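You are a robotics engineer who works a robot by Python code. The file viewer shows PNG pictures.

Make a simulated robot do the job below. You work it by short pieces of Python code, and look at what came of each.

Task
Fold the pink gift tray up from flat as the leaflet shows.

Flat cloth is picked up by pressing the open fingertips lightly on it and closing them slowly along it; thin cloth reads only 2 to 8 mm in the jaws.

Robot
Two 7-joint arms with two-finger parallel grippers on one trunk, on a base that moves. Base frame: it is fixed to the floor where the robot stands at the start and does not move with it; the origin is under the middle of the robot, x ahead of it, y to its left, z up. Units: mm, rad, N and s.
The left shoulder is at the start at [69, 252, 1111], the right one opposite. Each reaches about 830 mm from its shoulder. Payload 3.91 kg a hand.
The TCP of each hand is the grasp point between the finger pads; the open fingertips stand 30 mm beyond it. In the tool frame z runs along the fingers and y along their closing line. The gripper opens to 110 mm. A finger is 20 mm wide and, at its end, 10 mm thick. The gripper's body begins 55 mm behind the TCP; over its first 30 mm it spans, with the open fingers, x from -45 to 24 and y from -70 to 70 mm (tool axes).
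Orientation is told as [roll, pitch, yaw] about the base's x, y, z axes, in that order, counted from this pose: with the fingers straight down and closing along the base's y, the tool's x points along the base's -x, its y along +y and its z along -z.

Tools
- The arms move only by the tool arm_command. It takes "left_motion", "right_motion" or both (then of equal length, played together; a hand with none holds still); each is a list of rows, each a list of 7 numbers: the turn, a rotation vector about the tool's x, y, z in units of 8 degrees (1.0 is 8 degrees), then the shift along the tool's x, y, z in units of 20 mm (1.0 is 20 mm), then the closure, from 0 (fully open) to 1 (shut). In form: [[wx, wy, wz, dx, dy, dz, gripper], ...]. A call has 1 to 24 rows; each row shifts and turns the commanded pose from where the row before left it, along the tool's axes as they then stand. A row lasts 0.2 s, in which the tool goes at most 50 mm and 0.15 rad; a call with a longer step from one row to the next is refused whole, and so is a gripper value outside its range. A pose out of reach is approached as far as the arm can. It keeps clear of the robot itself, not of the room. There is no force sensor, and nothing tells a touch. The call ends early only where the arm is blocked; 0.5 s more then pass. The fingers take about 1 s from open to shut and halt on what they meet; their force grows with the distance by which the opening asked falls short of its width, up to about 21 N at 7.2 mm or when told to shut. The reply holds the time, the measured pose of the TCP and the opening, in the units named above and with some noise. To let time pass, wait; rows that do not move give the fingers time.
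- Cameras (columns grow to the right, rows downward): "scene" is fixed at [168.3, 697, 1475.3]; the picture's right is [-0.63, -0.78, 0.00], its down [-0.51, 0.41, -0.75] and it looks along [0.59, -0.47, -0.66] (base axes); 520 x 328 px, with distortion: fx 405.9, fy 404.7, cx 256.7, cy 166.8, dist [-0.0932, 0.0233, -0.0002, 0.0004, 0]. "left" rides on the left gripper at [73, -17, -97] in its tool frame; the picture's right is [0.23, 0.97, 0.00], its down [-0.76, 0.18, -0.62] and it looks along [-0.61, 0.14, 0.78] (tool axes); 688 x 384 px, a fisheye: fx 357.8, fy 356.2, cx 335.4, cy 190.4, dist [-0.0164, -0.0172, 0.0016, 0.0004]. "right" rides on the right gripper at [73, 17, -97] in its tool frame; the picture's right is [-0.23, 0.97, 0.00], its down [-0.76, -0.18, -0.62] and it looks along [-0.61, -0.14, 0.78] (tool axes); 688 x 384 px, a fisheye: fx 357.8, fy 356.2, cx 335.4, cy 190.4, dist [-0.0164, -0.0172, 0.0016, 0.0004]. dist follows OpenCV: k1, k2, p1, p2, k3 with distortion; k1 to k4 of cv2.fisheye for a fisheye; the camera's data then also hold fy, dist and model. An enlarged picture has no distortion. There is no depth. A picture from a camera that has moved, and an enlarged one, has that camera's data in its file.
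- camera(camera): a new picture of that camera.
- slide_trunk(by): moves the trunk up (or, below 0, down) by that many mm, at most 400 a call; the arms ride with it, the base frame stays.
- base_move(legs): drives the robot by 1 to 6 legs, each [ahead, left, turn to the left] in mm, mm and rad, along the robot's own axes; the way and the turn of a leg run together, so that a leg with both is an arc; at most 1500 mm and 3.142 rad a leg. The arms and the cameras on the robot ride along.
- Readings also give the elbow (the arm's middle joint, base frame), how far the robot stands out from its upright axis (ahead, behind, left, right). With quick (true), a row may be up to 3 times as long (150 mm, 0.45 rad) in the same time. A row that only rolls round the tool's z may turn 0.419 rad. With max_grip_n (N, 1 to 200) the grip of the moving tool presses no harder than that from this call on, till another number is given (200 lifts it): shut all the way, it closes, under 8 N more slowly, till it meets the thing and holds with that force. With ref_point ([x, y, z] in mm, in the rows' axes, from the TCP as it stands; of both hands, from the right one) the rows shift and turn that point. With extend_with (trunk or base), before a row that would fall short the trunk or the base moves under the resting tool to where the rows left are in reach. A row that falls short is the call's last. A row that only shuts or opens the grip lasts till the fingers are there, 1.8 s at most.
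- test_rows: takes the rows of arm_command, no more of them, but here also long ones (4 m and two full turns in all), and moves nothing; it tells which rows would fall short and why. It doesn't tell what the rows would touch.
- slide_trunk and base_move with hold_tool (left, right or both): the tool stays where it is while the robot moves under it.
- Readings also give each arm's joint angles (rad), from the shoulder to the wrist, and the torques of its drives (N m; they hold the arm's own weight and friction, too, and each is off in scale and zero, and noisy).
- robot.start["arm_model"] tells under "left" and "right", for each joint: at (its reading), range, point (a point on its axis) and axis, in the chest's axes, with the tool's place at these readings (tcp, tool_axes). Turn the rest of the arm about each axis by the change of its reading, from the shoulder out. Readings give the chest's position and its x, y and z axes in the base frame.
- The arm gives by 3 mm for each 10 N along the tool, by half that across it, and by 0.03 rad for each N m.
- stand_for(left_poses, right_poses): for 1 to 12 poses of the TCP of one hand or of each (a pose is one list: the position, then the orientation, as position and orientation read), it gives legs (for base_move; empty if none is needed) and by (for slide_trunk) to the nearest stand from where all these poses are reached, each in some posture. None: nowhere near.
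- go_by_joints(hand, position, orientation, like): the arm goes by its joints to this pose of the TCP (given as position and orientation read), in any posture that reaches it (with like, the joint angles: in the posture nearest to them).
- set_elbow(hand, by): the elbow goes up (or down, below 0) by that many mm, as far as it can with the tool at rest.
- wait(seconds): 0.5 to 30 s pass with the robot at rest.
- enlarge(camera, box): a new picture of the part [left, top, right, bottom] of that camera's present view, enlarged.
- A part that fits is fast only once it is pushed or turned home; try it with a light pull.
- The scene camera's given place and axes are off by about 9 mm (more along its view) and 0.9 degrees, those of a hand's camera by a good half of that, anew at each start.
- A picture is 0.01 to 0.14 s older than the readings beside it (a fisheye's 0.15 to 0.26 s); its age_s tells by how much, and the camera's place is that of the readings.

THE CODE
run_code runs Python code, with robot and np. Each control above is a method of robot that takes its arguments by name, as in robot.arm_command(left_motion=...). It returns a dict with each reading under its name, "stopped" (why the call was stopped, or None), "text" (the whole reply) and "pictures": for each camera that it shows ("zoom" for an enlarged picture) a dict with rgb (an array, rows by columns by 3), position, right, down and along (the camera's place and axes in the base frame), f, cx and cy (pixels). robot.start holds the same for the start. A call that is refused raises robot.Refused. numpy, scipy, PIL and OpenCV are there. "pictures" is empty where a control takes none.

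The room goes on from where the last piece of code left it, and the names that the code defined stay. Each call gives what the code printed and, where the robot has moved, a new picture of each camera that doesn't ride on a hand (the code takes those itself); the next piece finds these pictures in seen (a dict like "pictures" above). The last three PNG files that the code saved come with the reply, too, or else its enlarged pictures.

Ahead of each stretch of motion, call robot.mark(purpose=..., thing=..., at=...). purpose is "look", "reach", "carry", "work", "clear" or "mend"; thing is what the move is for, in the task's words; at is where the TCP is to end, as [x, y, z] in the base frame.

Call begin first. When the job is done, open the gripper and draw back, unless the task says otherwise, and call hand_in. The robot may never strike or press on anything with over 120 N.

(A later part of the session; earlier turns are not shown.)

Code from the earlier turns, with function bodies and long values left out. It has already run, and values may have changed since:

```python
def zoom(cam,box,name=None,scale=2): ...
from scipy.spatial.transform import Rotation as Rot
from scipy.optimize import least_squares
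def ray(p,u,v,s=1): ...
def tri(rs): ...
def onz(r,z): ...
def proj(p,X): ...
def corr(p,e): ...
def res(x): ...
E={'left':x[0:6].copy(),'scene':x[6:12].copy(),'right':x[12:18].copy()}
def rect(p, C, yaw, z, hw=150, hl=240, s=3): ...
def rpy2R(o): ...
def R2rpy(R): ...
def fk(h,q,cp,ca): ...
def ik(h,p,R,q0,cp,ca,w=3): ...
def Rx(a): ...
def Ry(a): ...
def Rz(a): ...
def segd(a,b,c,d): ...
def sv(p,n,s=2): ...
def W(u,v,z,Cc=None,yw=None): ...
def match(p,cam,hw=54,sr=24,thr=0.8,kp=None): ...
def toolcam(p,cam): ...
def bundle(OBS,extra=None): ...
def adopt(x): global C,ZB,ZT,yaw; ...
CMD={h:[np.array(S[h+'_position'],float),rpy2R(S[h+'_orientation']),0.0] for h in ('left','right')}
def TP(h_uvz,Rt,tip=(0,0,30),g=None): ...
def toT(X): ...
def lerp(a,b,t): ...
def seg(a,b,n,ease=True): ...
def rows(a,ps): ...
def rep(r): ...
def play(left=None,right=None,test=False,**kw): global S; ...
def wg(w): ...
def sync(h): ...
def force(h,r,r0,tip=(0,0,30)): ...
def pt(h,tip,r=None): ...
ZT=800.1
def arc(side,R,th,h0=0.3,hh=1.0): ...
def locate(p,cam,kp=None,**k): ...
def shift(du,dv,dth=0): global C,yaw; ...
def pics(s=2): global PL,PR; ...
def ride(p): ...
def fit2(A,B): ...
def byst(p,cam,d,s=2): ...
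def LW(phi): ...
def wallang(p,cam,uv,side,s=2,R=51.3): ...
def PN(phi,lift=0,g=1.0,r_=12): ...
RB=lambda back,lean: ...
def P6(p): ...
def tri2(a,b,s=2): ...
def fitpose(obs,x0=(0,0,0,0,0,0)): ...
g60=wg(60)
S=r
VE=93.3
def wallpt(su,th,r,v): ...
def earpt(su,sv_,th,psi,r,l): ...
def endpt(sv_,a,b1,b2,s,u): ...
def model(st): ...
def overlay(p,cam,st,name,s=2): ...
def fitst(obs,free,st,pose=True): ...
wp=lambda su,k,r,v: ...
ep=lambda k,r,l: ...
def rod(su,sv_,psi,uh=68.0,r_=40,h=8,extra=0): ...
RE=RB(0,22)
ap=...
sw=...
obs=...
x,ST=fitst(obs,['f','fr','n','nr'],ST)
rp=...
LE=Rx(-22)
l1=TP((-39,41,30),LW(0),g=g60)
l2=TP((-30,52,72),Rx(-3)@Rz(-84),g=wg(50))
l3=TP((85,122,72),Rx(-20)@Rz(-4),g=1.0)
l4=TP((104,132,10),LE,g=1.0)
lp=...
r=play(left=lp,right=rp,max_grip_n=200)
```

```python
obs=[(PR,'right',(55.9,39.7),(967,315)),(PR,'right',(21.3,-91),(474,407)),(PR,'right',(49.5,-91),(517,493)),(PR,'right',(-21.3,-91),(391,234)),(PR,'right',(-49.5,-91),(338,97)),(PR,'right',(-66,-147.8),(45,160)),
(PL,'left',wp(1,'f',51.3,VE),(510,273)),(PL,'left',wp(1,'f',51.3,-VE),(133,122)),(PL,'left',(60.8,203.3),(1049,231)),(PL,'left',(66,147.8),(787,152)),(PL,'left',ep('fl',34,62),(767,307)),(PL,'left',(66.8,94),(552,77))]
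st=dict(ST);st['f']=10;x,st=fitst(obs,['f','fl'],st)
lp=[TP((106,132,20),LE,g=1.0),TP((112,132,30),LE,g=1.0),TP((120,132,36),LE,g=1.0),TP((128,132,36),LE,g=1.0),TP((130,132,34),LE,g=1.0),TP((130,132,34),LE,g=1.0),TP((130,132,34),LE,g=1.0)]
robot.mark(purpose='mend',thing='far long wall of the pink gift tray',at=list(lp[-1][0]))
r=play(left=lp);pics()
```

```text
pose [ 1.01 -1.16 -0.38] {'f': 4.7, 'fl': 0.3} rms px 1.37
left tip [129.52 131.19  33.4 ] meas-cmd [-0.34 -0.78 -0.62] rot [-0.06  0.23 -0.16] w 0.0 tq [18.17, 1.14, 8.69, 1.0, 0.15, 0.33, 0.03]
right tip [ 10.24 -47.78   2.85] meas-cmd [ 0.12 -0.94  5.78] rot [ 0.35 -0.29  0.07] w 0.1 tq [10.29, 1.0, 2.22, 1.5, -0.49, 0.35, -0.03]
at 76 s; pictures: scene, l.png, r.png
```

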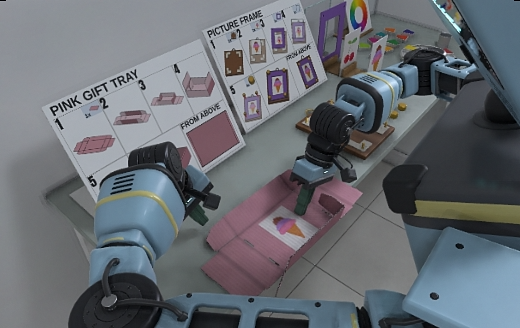

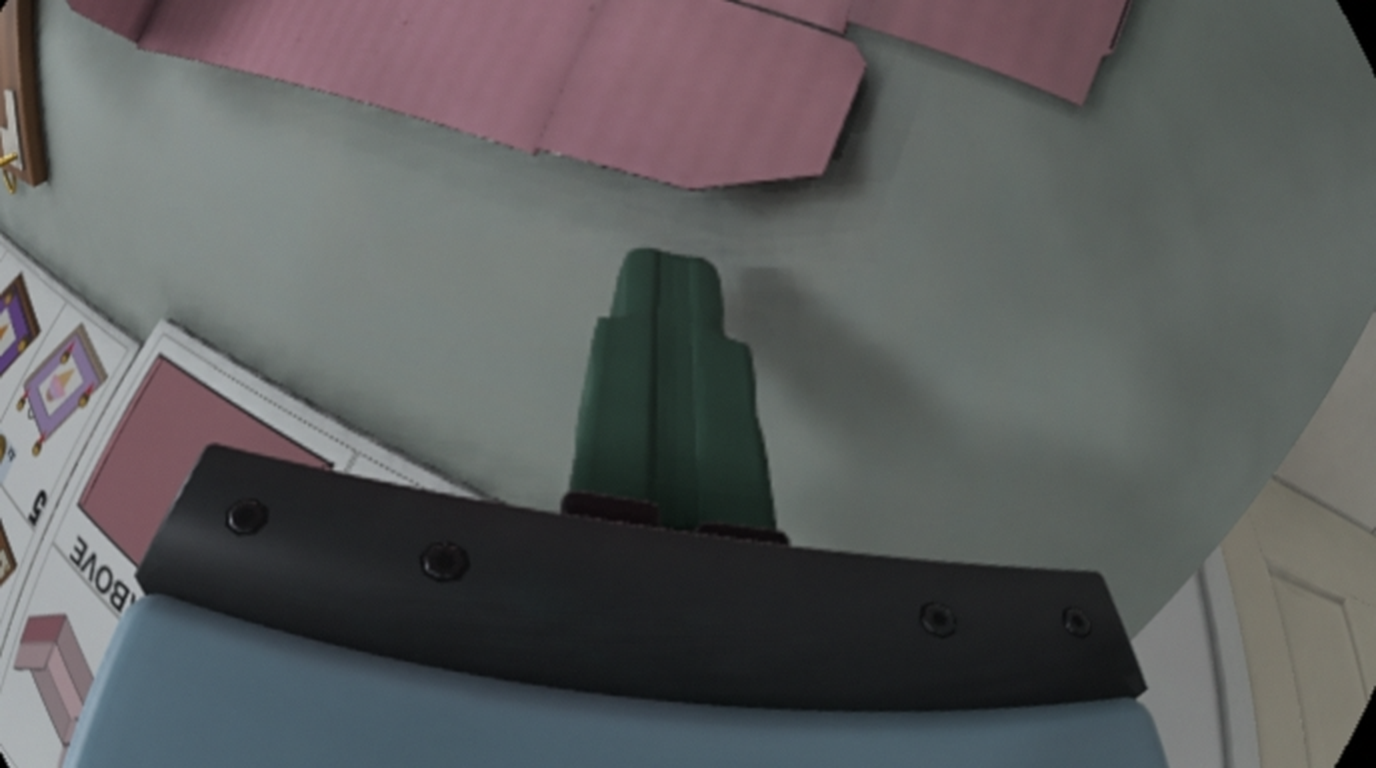

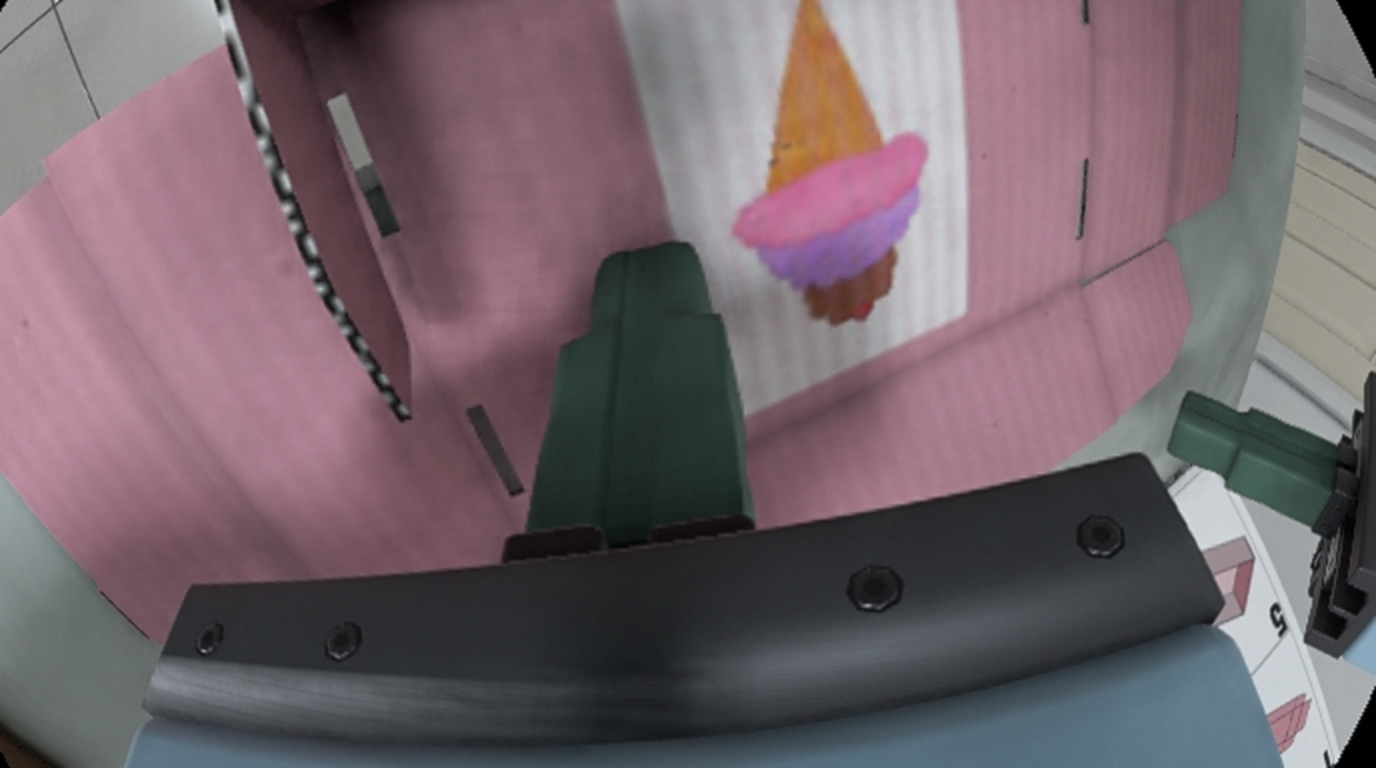

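```python
obs=[(PR,'right',(55.9,39.7),(967,315)),(PR,'right',(21.3,-91),(474,407)),(PR,'right',(-21.3,-91),(391,234)),(PR,'right',(-66,-147.8),(45,160)),(PR,'right',wp(1,'f',51.3,VE),(1117,422)),
(PL,'left',wp(1,'f',51.3,VE),(536,153)),(PL,'left',wp(1,'f',51.3,-VE),(138,47)),(PL,'left',(60.8,203.3),(1080,105)),(PL,'left',(66,147.8),(843,35)),(PL,'left',ep('fl',34,62),(824,176)),(PL,'left',ep('fl',48,37),(695,188))]
st=dict(ST);st['f']=30;x,ST=fitst(obs,['f','fl'],st)
zs5=zoom('scene',[190,150,375,310],'a.png',3)
```

```text
pose [ 1.21 -1.05 -0.47] {'f': 31.8, 'fl': -2.9} rms px 1.33
at 76 s; pictures: a.png
```

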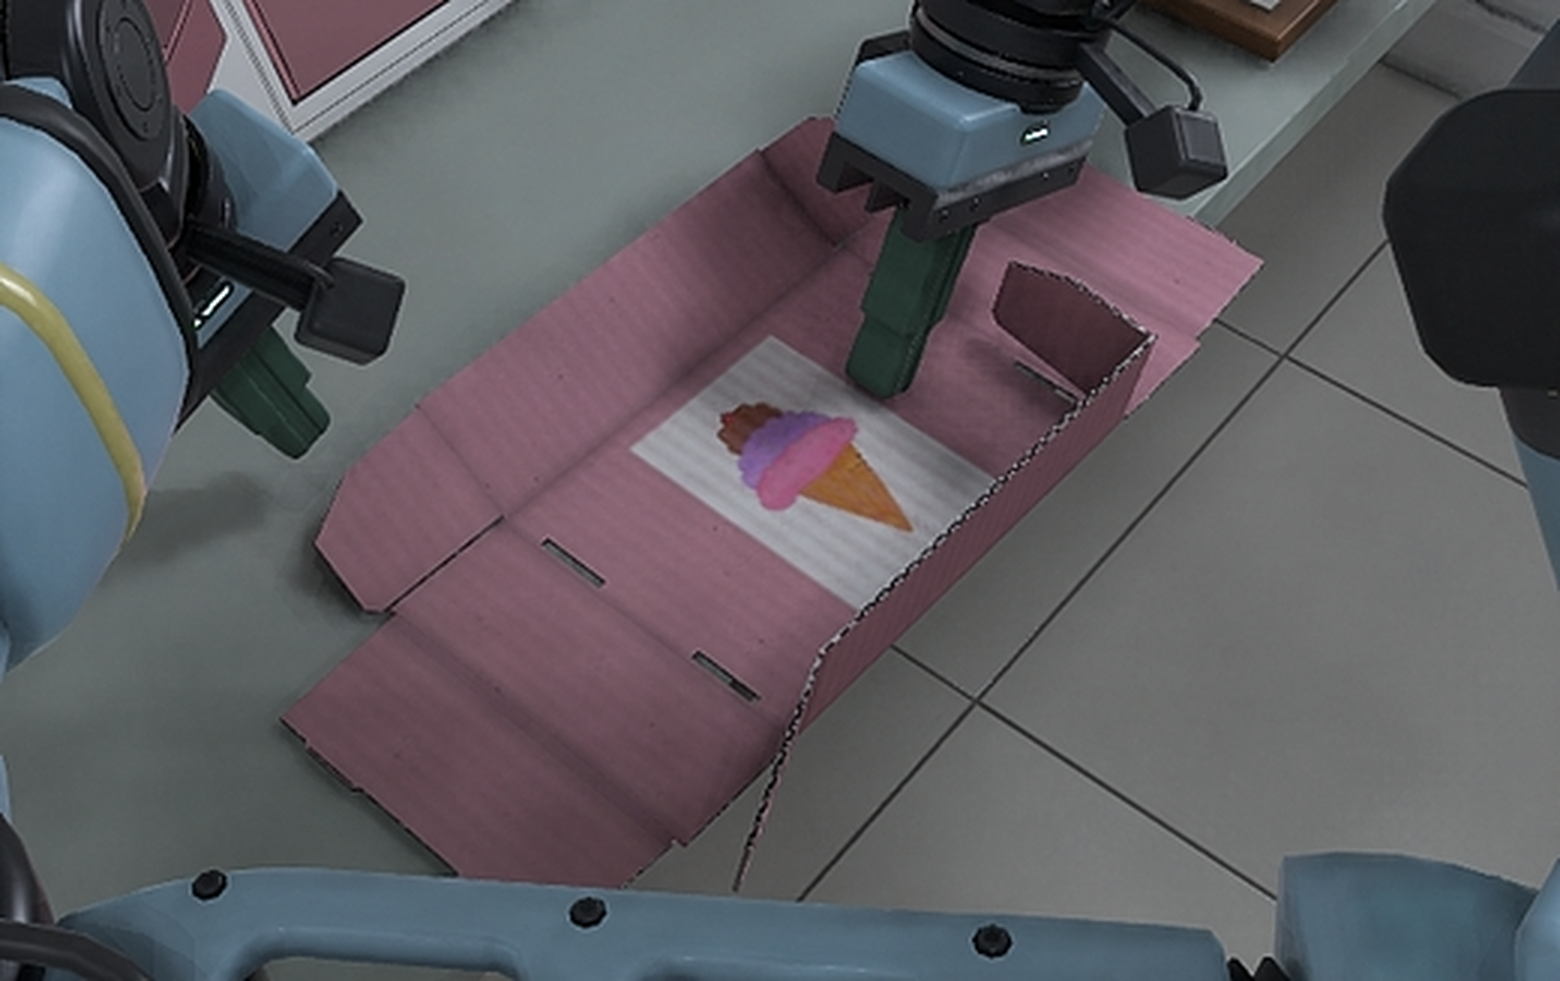

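```python
zc=corr(zs5,E['scene'])
def zfit(p,cam,items,free,st,s):
    def f(x):
        s_=dict(st);s_.update(zip(free,x[3:]));r=[]
        for fn,uv in items:
            Y=fn(s_) if callable(fn) else np.array([fn[0],fn[1],1.5]);Y=Rz(x[2])@Y+np.array([x[0],x[1],0])
            r+=list(proj(corr(p,E[cam]),W(Y[0],Y[1],ZT+Y[2]))[0]-((np.array(uv)+.5)/s-.5))
        return r
    o=least_squares(f,np.r_[0,0,0,[st[k] for k in free]]);print('pose',o.x[:3],dict(zip(free,np.round(o.x[3:],1).tolist())),'rms',round(np.sqrt(2*o.cost/len(o.fun)),2));return o.x
zfit(zs5,'scene',[((55.9,39.7),(631,448)),((55.9,-39.7),(770,335)),((60.8,203.3),(281,719)),((-60.8,-203.3),(1263,262)),((-66,-147.8),(1198,343)),((66.8,94),(502,518)),((-66,147.8),(680,843)),
 (wp(-1,'n',51.3,VE),(819,654)),(wp(-1,'n',51.3,-VE),(1152,335)),(wp(1,'f',51.3,VE),(418,404)),(wp(1,'f',51.3,-VE),(759,150)),(ep('nr',34,62),(1012,263)),(ep('nl',34,62),(737,888))],['n','f','nr','nl'],ST,3)
overlay(PR,'right',ST,'a.png')
```

```text
pose [ 0.07  0.07 -0.48] {'n': 79.7, 'f': 35.7, 'nr': 87.6, 'nl': -23.2} rms 2.25
at 76 s; pictures: a.png
```

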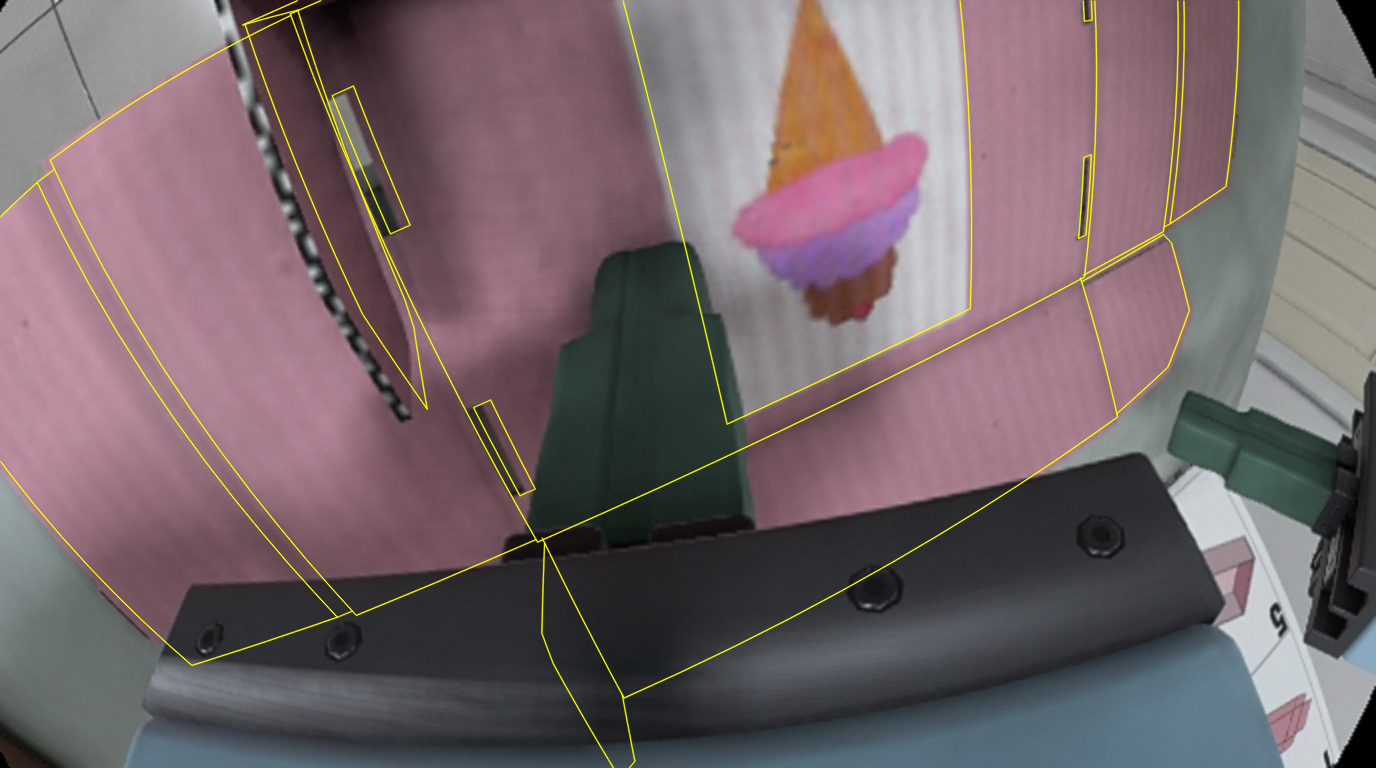

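```python
shift(0.8,-0.5,-0.4);ST['n']=80;ST['nl']=-25
LB=lambda back,lean: Ry(back)@Rx(-lean)
ap=[TP((118,158,44),LB(0,20),g=1.0),TP((85,180,50),LB(0,18),g=1.0),TP((42,188,50),LB(1,15),g=1.0),TP((-4,190,48),LB(2,12),g=1.0),TP((-50,190,44),LB(4,9),g=1.0),TP((-92,186,38),LB(6,6),g=1.0),TP((-124,170,30),LB(7,4),g=1.0),TP((-132,143,20),LB(7,4),g=1.0),TP((-124,125,12),LB(5,4),g=1.0),TP((-110,123,9),LB(2,4),g=1.0)]
sw=[TP(rod(-1,1,p,uh=u_,h=8.5),LB(0,l),g=1.0) for p,l,u_ in ((-18,5,70),(2,7,69),(24,10,67),(46,14,67),(68,18,67),(90,22,67),(112,22,67),(134,22,67.5),(154,22,67.5),(168,22,67.5),(173,22,67.5),(173,22,67.5))]
play(left=ap+sw,test=True)
```

```text
every row is in reach
at 76 s; pictures: scene
```

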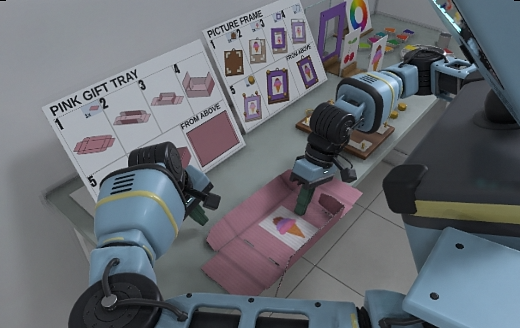

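```python
robot.mark(purpose='work',thing='near left ear of the pink gift tray',at=list(sw[-1][0]))
r=play(left=ap+sw);pics()
```

```text
left tip [-50.61  53.28   7.36] meas-cmd [ 0.4  -1.81 -1.12] rot [ 0.11  0.06 -0.22] w 0.0 tq [13.22, 0.89, 7.41, 1.75, 0.21, 0.34, -0.08]
right tip [  9.89 -47.12   2.85] meas-cmd [ 0.24 -0.86  5.78] rot [ 0.35 -0.28  0.07] w 0.1 tq [10.68, 1.34, 2.49, 1.5, -0.42, 0.44, -0.05]
at 80 s; pictures: scene, l.png, r.png
```

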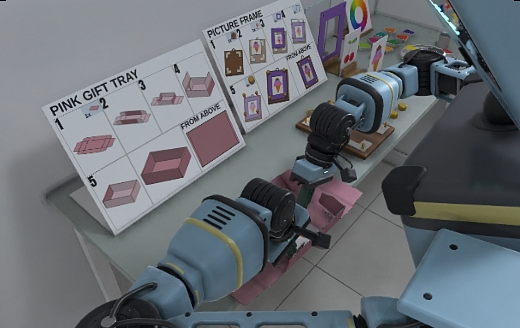

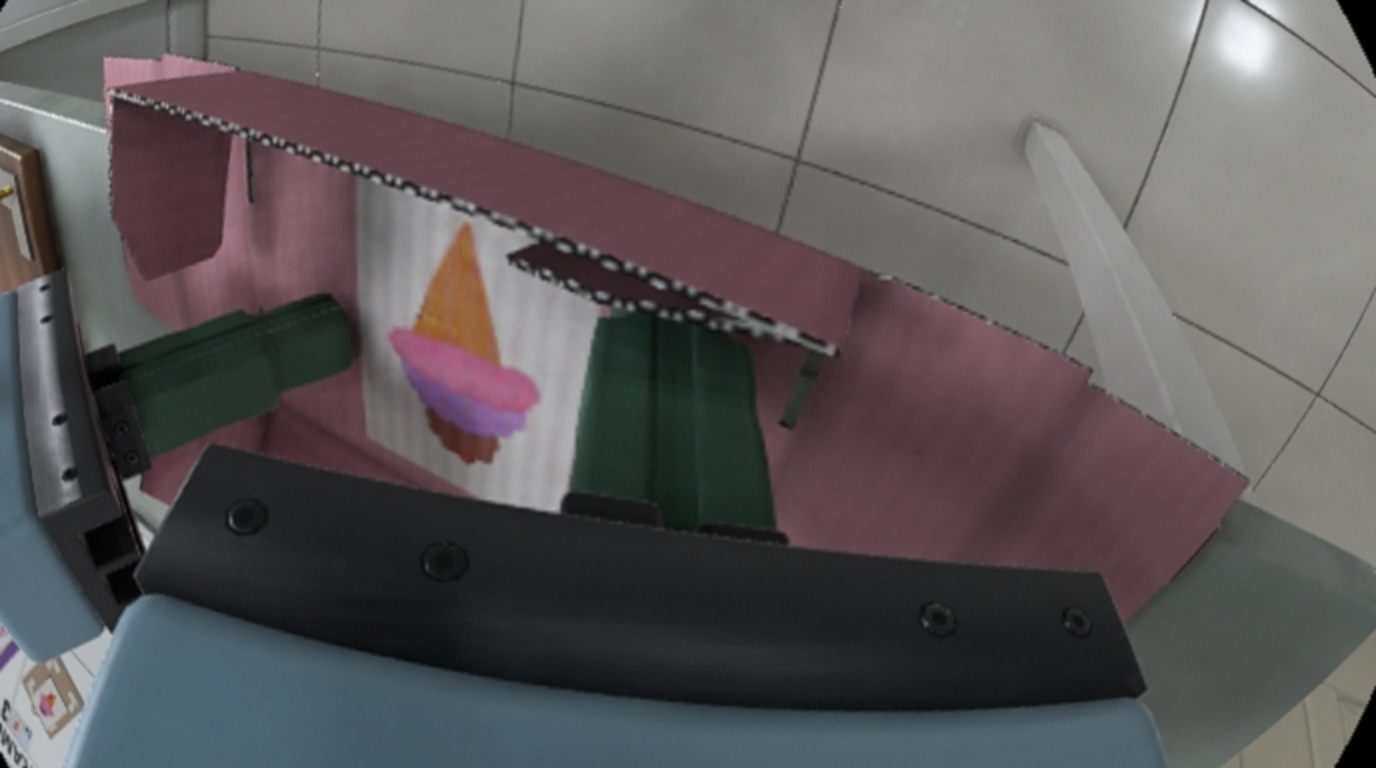

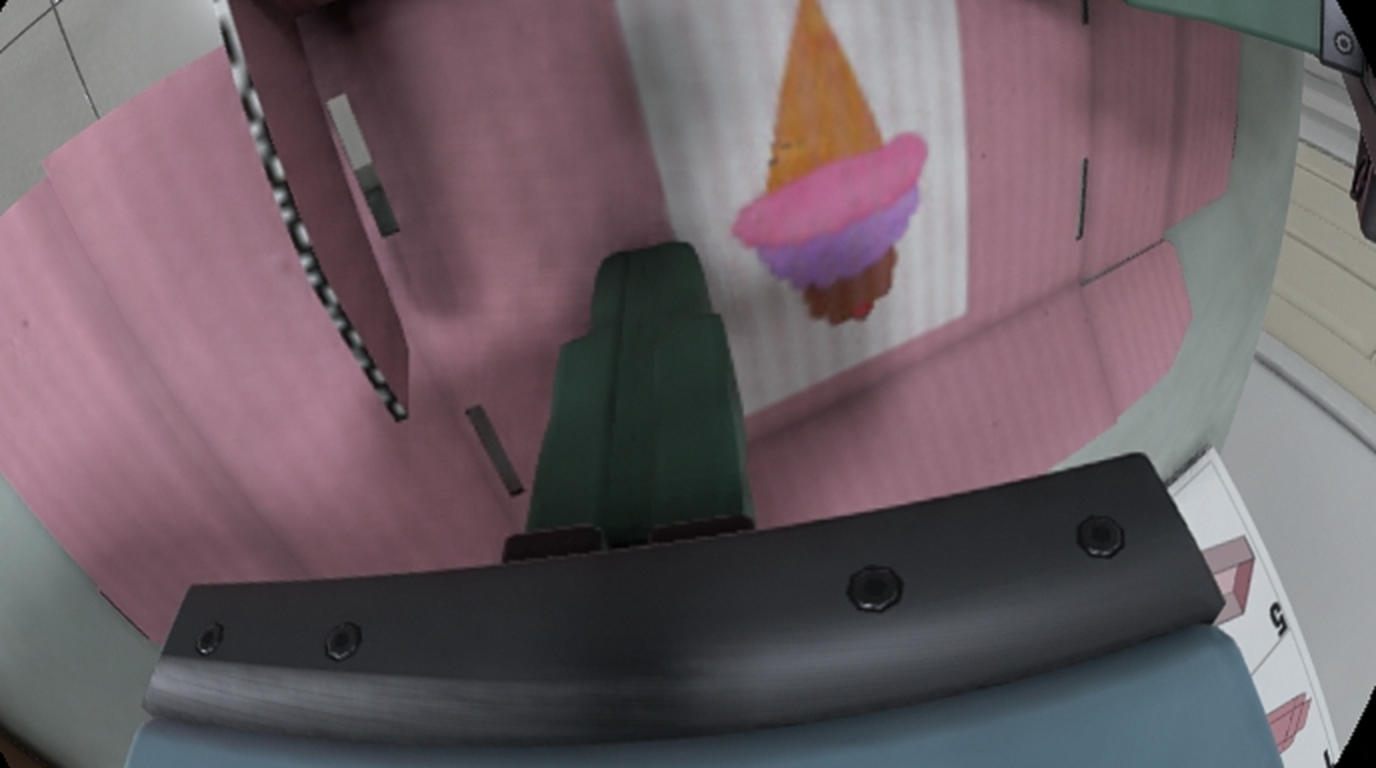

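```python
g55=wg(55)
lp=[TP(rod(-1,1,p,uh=67.5,h=8.5),LE,g=1.0) for p in (160,138,114,90,72)]
lp+=[TP((-22,134,28),LB(0,19),g=1.0),TP((2,138,56),LB(3,14),g=wg(12)),TP((40,128,72),LB(8,9),g=wg(28)),TP((82,116,74),LB(14,4),g=wg(44)),TP((120,106,68),LB(20,0),g=g55),TP((142,102,56),LB(25,0),g=g55),TP((148,102,40),LB(25,0),g=g55),TP((145,102,22),LB(25,0),g=g55),TP((138,102,11),LB(25,0),g=g55),TP((134,102,9.5),LB(25,0),g=g55),TP((134,102,9.5),LB(25,0),g=g55)]
play(left=lp,test=True)
robot.mark(purpose='reach',thing='far long wall and far left ear of the pink gift tray',at=list(lp[-1][0]))
r=play(left=lp);pics()
zs5=zoom('scene',[190,150,375,310],'a.png',2)
```

```text
every row is in reach
left tip [132.81 102.01   8.12] meas-cmd [-1.17 -0.04 -1.39] rot [ 0.05  0.04 -0.13] w 54.6 tq [21.1, 0.31, 5.56, 0.17, 0.3, -0.3, 0.02]
right tip [  9.98 -47.     2.87] meas-cmd [ 0.25 -0.76  5.78] rot [ 0.41 -0.46  0.07] w 0.1 tq [10.57, 0.68, 2.1, 1.18, -0.37, 0.42, 0.04]
at 84 s; pictures: scene, l.png, r.png, a.png
```

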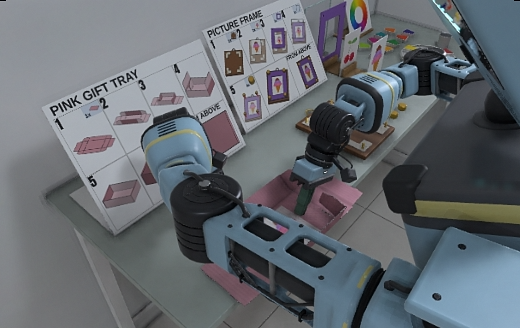

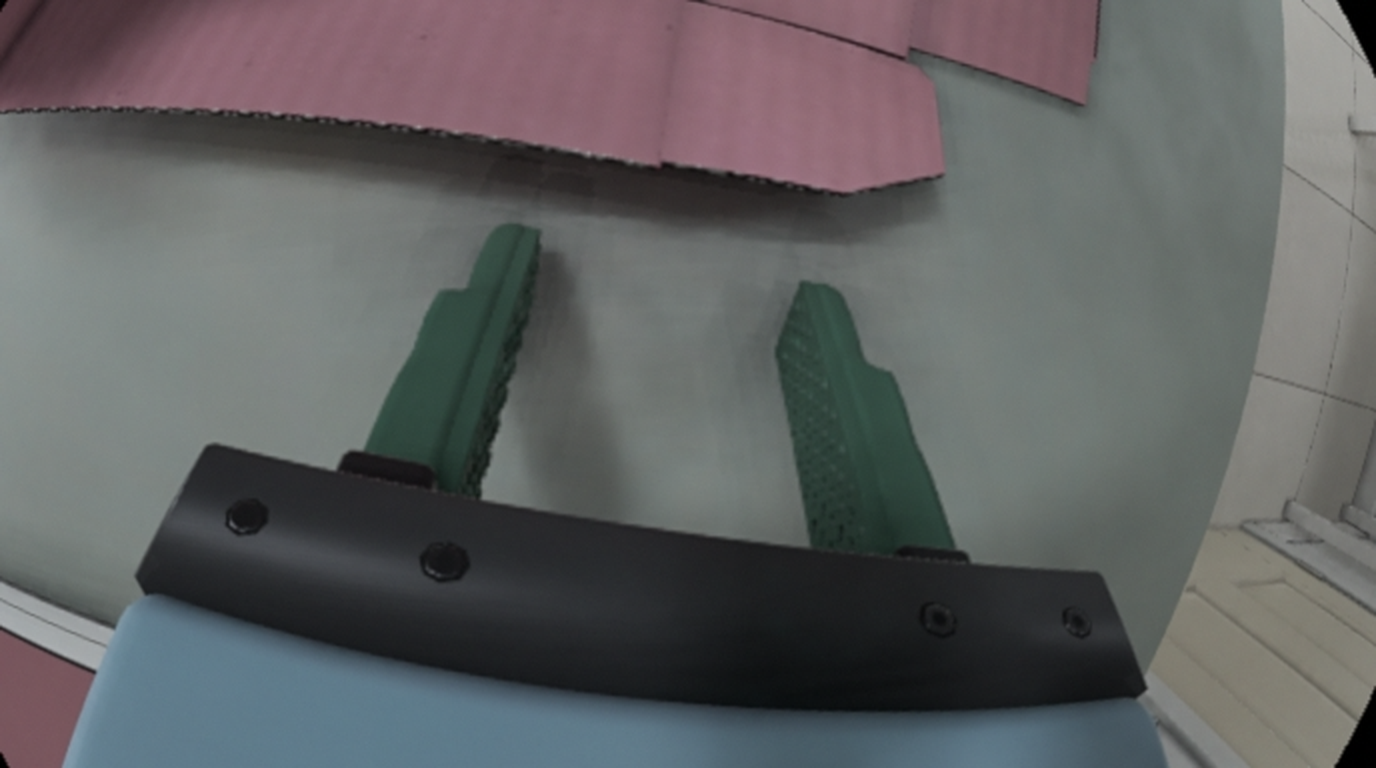

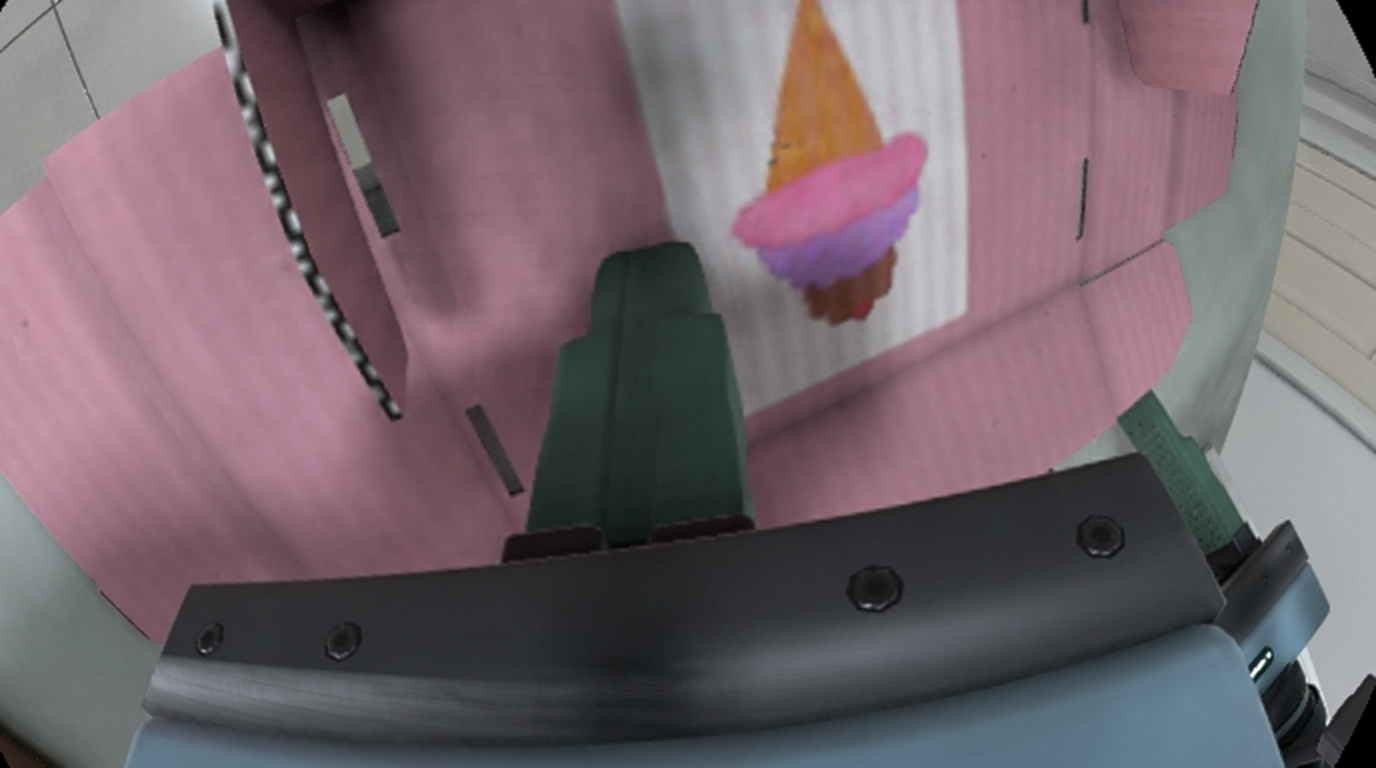

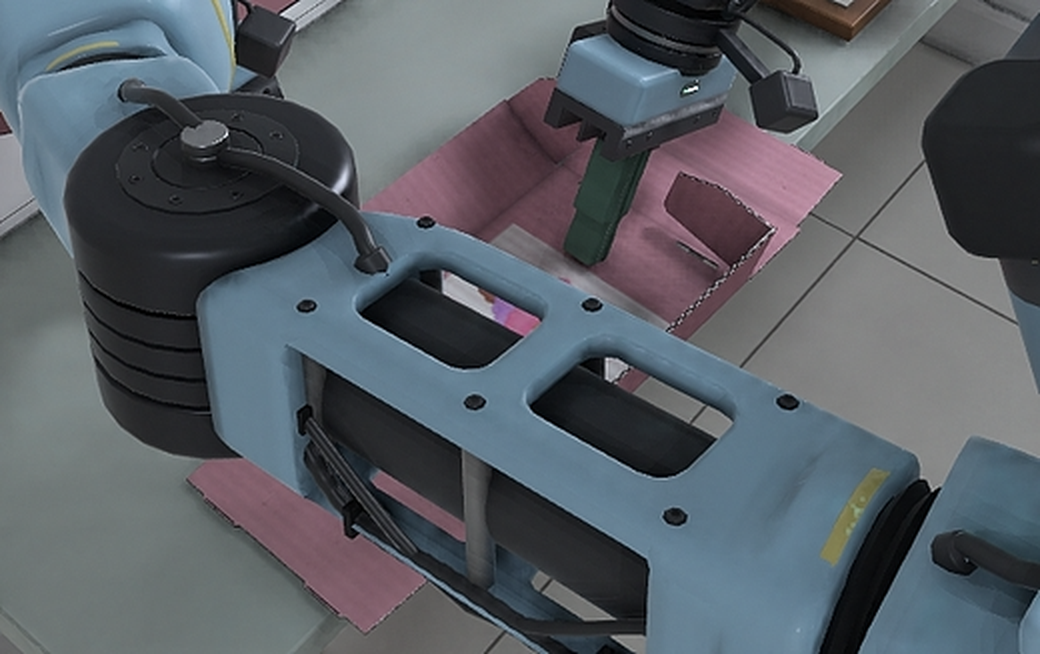

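```python
obs=[(PR,'right',(55.9,39.7),(967,315)),(PR,'right',(21.3,-91),(474,407)),(PR,'right',(-21.3,-91),(391,234)),(PR,'right',(-66,-147.8),(45,160)),(PR,'right',wp(1,'f',51.3,VE),(1117,422)),
(PR,'right',ep('nr',34,62),(396,418)),(PR,'right',ep('nr',6,62),(407,352)),(PR,'right',ep('nl',34,62),(1230,94)),(PR,'right',ep('nl',6,62),(1147,88)),
(PL,'left',wp(1,'f',51.3,VE),(660,165)),(PL,'left',(60.8,203.3),(1085,104)),(PL,'left',(66,147.8),(906,58)),(PL,'left',ep('fl',34,62),(943,176)),(PL,'left',ep('fl',48,37),(848,194))]
st=dict(ST);st['nl']=85;x,ST=fitst(obs,['f','fl','n','nl','nr'],st)
def gripA(au,av,h,gam,lean,w,tilt=0):
    "A (the -y pad's tip middle) at the given place"
    return TP((au,av,h),Ry(tilt)@Rx(-lean)@Rz(gam),(0,-w/2,30),wg(w))
lp=[TP((124,102,9.5),LB(25,0),g=g55)]
for th in (32,42,54,66,77,86):
    u,h=arc(1,51.3,th,0,0.75);lp.append(TP((u,102,h+0.5),LB(25*(86-th)/54,0),(10,0,14),g55))
piv=[]
for gam,w,av,h in ((6,55,75,32),(18,55,75,28),(30,55,75,25),(42,55,75,22),(54,55,75,20),(66,52,75,18),(78,46,74,16),(88,38,72,14),(90,28,68,13),(90,18,64,12),(90,10,62,12),(90,7,62,12),(90,7,62,12)):
    lean=24*np.sin(np.radians(gam))**2
    piv.append(gripA(69.5+10*np.cos(np.radians(gam)),av,h,gam,lean,w))
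def dens(a,ps,mr=0.14,mt=45):
    out=[]
    for q in ps:
        n=int(max(np.ceil(np.linalg.norm(Rot.from_matrix(a[1].T@q[1]).as_rotvec())/mr),np.ceil(np.linalg.norm(q[0]-a[0])/mt),1))
        out+=[lerp(a,q,(i+1)/n) for i in range(n)];a=out[-1]
    return out
piv=dens(lp[-1],piv);print(len(piv))
play(left=(lp+piv)[:24],test=True)
play(left=[lp[-1],piv[8],piv[-1]],test=True)
cp=np.array(S['chest position']);ca=S['chest axes'];q=S['left_joint angles']
for p_ in (lp+piv)[::4]+[piv[-1]]:
    q,e=ik('left',p_[0],p_[1],q,cp,ca,w=.5);print(q,round(e,1),'B',toT(p_[0]+p_[1]@np.array([10,(1-p_[2])*55,30])),'cam',toT(p_[0]+p_[1]@np.array([95,-17,-80])))
```

```text
pose [ 0.22 -0.3   0.01] {'f': 33.8, 'fl': -1.7, 'n': 76.3, 'nl': 88.8, 'nr': 87.1} rms px 1.14
20
every row is in reach
every row is in reach
[ 1.93  0.12 -1.66  0.84  1.8  -1.74  0.65] 0.0 B [114.94 129.5   13.73] cam [ 84.39  85.   149.34]
[ 1.99  0.37 -1.64  1.45  1.64 -1.55  1.  ] 0.0 B [ 85.28 129.5   32.02] cam [ 19.08  85.   154.26]
[ 1.98  0.48 -1.64  1.72  1.48 -1.45  1.38] 0.0 B [ 58.01 126.56  28.87] cam [-15.77  67.82 140.28]
[ 1.92  0.55 -1.6   1.78  1.48 -1.36  1.78] 0.0 B [ 37.15 113.08  17.99] cam [ -5.22  44.07 139.43]
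[ 1.84  0.63 -1.55  1.84  1.5  -1.23  2.15] 0.0 B [23.25 92.25 13.59] cam [ 18.85  35.12 147.59]
[ 1.8   0.65 -1.51  1.84  1.52 -1.16  2.52] 0.0 B [27.9  68.75 16.87] cam [ 55.3   30.91 153.21]
[ 1.79  0.6  -1.51  1.77  1.53 -1.16  2.62] 0.0 B [59.5  52.86 16.07] cam [ 81.5   19.95 151.13]
[ 1.79  0.6  -1.51  1.77  1.53 -1.16  2.61] 0.0 B [62.5  52.86 16.07] cam [ 83.    19.95 151.13]
at 84 s; pictures: scene
```

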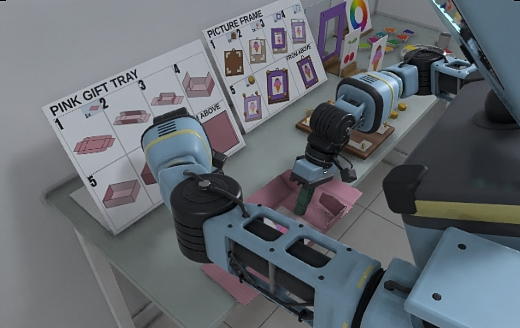

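```python
piv=[]
for gam,w,av,h in ((6,55,75,32),(18,55,75,28),(30,55,75,25),(42,55,75,22),(54,55,75,20),(66,52,75,18),(78,46,74,16),(88,38,72,14),(90,28,68,13),(90,18,64,12),(90,9.5,62,12),(90,9.5,62,12),(90,9.5,62,12)):
    lean=24*np.sin(np.radians(gam))**2
    piv.append(gripA(69.5+10*np.cos(np.radians(gam)),av,h,gam,lean,w))
piv=dens(lp[-1],piv)
def quant(ps,g0,step=3.5):
    out=[];g=g0
    for i,q in enumerate(ps):
        if abs(q[2]-g)*110>=step or (q[2]==ps[-1][2] and abs(q[2]-g)*110>=3): g=q[2]
        out.append([q[0],q[1],g])
    return out
piv=quant(piv,g55);print([round((1-q[2])*110,1) for q in piv])
robot.mark(purpose='mend',thing='far long wall of the pink gift tray',at=list(lp[-1][0]))
r=play(left=lp+piv[:2])
robot.mark(purpose='work',thing='far left ear of the pink gift tray',at=list(piv[-1][0]))
r=play(left=piv[2:]);pics()
zs5=zoom('scene',[190,150,375,310],'a.png',2)
```

```text
[55.0, 55.0, 55.0, 55.0, 55.0, 55.0, 55.0, 55.0, 55.0, 55.0, 55.0, 49.0, 49.0, 42.0, 38.0, 28.0, 18.0, 9.5, 9.5, 9.5]
left tip [ 74.08 101.67  28.71] meas-cmd [ 0.46  0.01 -0.7 ] rot [-0.16 -0.18  0.21] w 54.6 tq [16.98, 0.35, 8.83, -0.25, 0.2, 0.03, -0.05]
right tip [  9.89 -47.05   2.84] meas-cmd [ 0.25 -0.76  5.78] rot [ 0.29 -0.28  0.12] w 0.1 tq [10.55, 1.13, 2.25, 0.96, -0.5, 0.36, 0.0]
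left tip [63.16 60.63 11.13] meas-cmd [-1.57 -1.28 -0.91] rot [-0.18  0.1   0.14] w 9.7 tq [16.76, 0.41, 8.9, 1.12, 0.15, 0.54, -0.11]
right tip [  9.72 -46.77   2.86] meas-cmd [ 0.08 -0.53  5.78] rot [ 0.4  -0.28  0.12] w 0.1 tq [10.64, 1.38, 2.42, 0.96, -0.48, 0.54, -0.08]
at 90 s; pictures: scene, l.png, r.png, a.png
```

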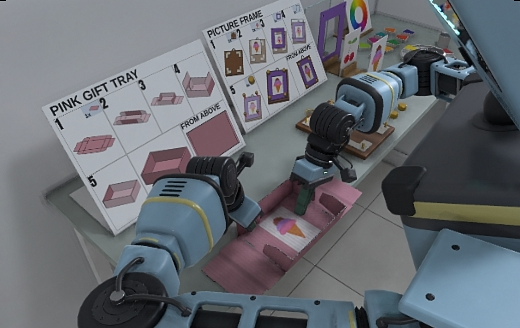

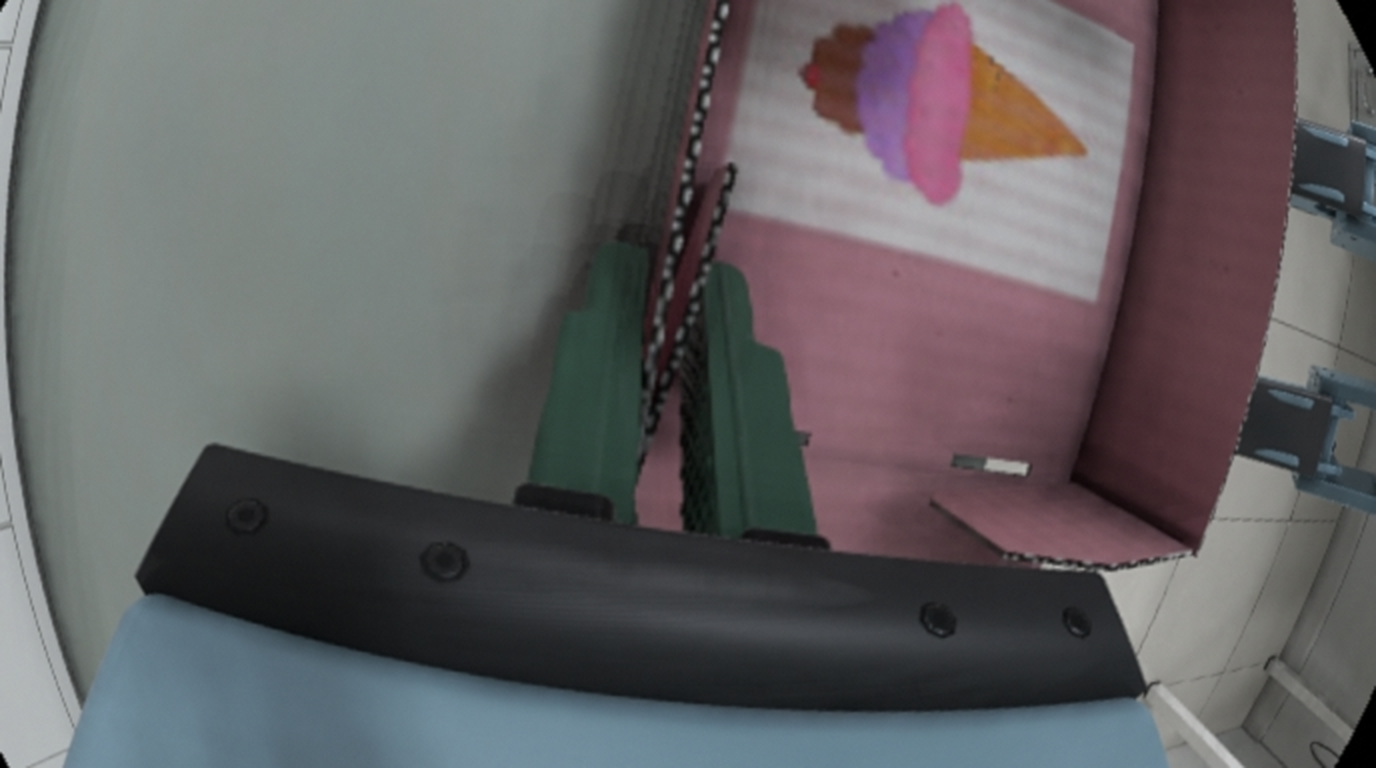

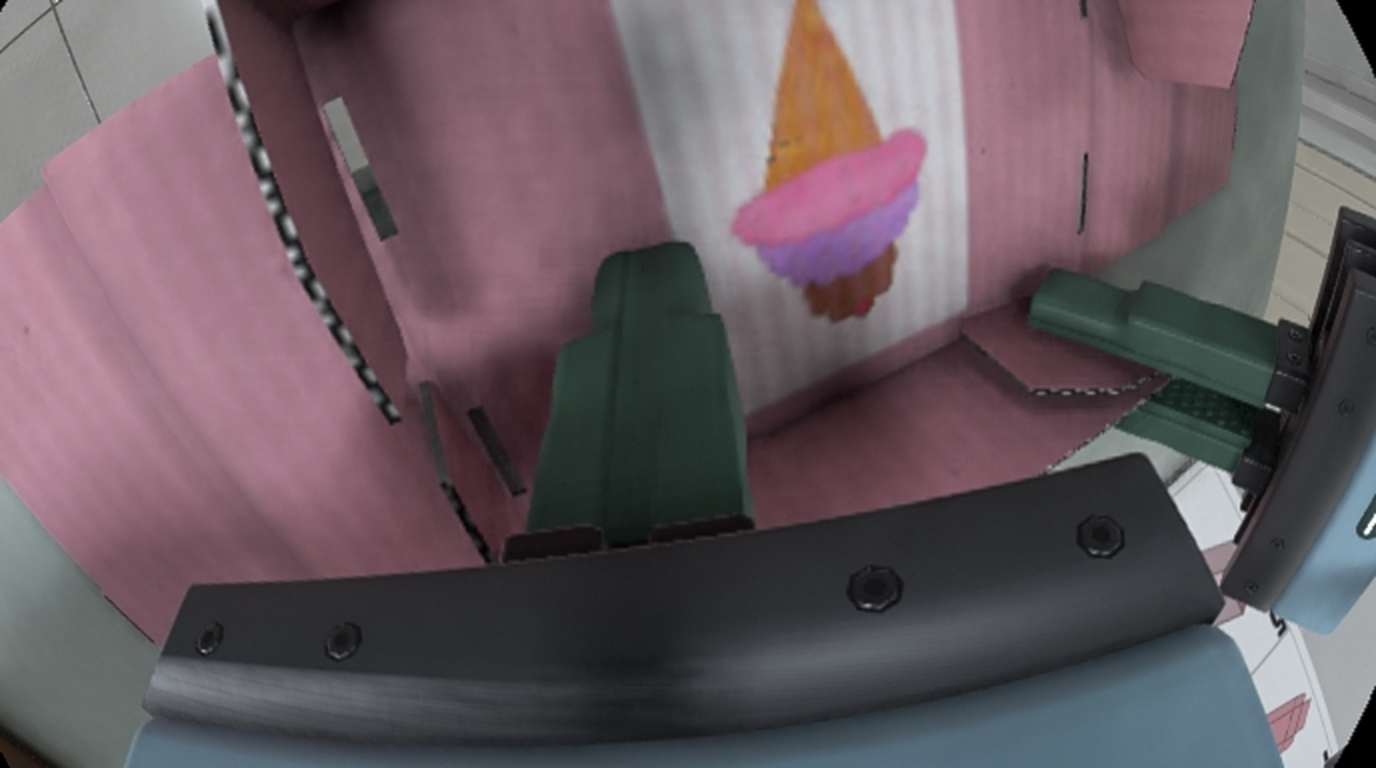

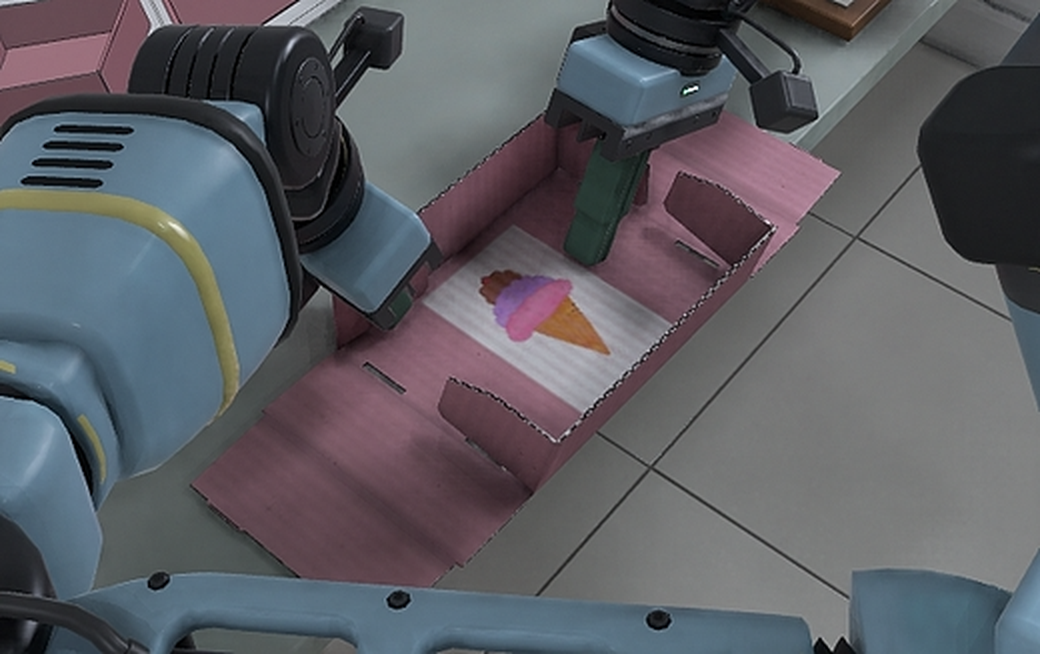

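```python
obs=[(PR,'right',(55.9,39.7),(968,311)),(PR,'right',(21.3,-91),(476,410)),(PR,'right',(-21.3,-91),(389,238)),(PR,'right',(-66,-147.8),(43,169)),(PR,'right',ep('nr',34,62),(394,421)),(PR,'right',ep('fr',34,62),(446,487)),(PR,'right',ep('fr',6,62),(425,385)),(PR,'right',ep('fl',34,62),(1031,392)),
(PL,'left',(-55.9,39.7),(1096,303)),(PL,'left',(-55.9,-39.7),(1134,43)),(PL,'left',(-49.5,91),(1029,468)),(PL,'left',(-21.3,91),(953,461)),(PL,'left',wp(-1,'n',51.3,VE),(1196,554)),(PL,'left',ep('fl',34,62),(731,166)),(PL,'left',ep('nl',34,62),(1003,555)),(PL,'left',ep('nl',6,62),(932,502))]
st=dict(ST);st['f']=88;st['fl']=170;x,ST=fitst(obs,['f','fl','n','nl','nr','fr'],st)
print(wallang(PL,'left',(712,60),1),wallang(PL,'left',(668,290),1),pt('left',(0,-4.85,30)))
overlay(PL,'left',ST,'a.png')
```

```text
pose [ 0.1  -0.08  0.42] {'f': 86.0, 'fl': 171.6, 'n': 77.7, 'nl': 86.1, 'nr': 86.1, 'fr': 86.0} rms px 1.47
(86.8, array([69.2 , 19.36, 51.97])) (87.6, array([68.47, 56.83, 52.  ])) [68.01 60.64 11.12]
at 90 s; pictures: a.png
```

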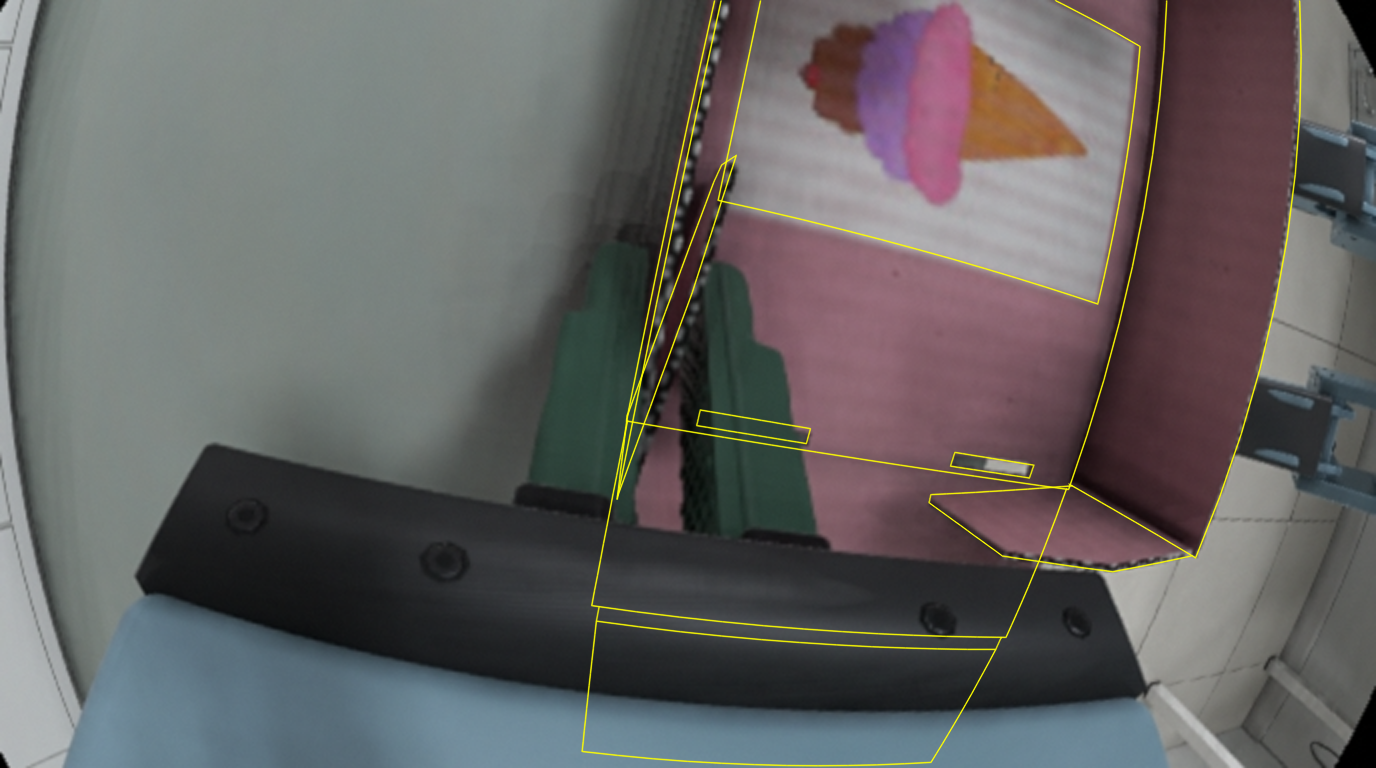

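```python
shift(0.1,-0.1,0.4)
def gA(w_cmd,w_geo,h,tilt,au=70.2):
    q=gripA(au,62,h,90,24,w_geo,tilt);q[2]=wg(w_cmd);return q
lp=[gA(20,11,12,-.5),gA(32,20,11,-1),gA(32,30,8,-1.5),gA(32,32,4,-1.5),gA(32,32,-1,-1.5),gA(32,32,-4.5,-1.5)]
rp=[CMD['right']]*6+[TP((10,-47,12),RE,g=1.0),TP((9,-49,45),RE,g=1.0),TP((6,-56,76),RE,g=1.0),TP((-6,-92,84),RB(-1,22),g=1.0),TP((-22,-135,78),RB(-3,23),g=1.0),TP((-38,-176,64),RB(-5,24),g=1.0),TP((-50,-208,46),RB(-7,25),g=1.0),TP((-55,-221,28),RB(-8,25),g=1.0),TP((-55,-222,16),RB(-8,25),g=1.0),TP((-55,-222,14),RB(-8,25),g=1.0),TP((-55,-222,14),RB(-8,25),g=1.0)]
play(left=lp,right=rp,test=True)
robot.mark(purpose='reach',thing='right end wall of the pink gift tray',at=list(rp[-1][0]))
r=play(left=lp,right=rp);pics()
zs5=zoom('scene',[250,110,400,250],'a.png',2)
```

```text
every row is in reach
left tip [53.75 61.88  6.29] meas-cmd [-0.26  0.08 11.12] rot [-0.41  0.46  0.14] w 32.3 tq [7.71, 0.11, 0.18, -0.33, -0.96, -0.61, -0.21]
right tip [ -54.84 -221.25   13.36] meas-cmd [-0.03  0.84 -0.62] rot [-0.19 -0.37 -0.08] w 0.1 tq [9.4, 4.04, 5.96, 4.03, 0.05, -0.22, 0.0]
at 94 s; pictures: scene, l.png, r.png, a.png
```

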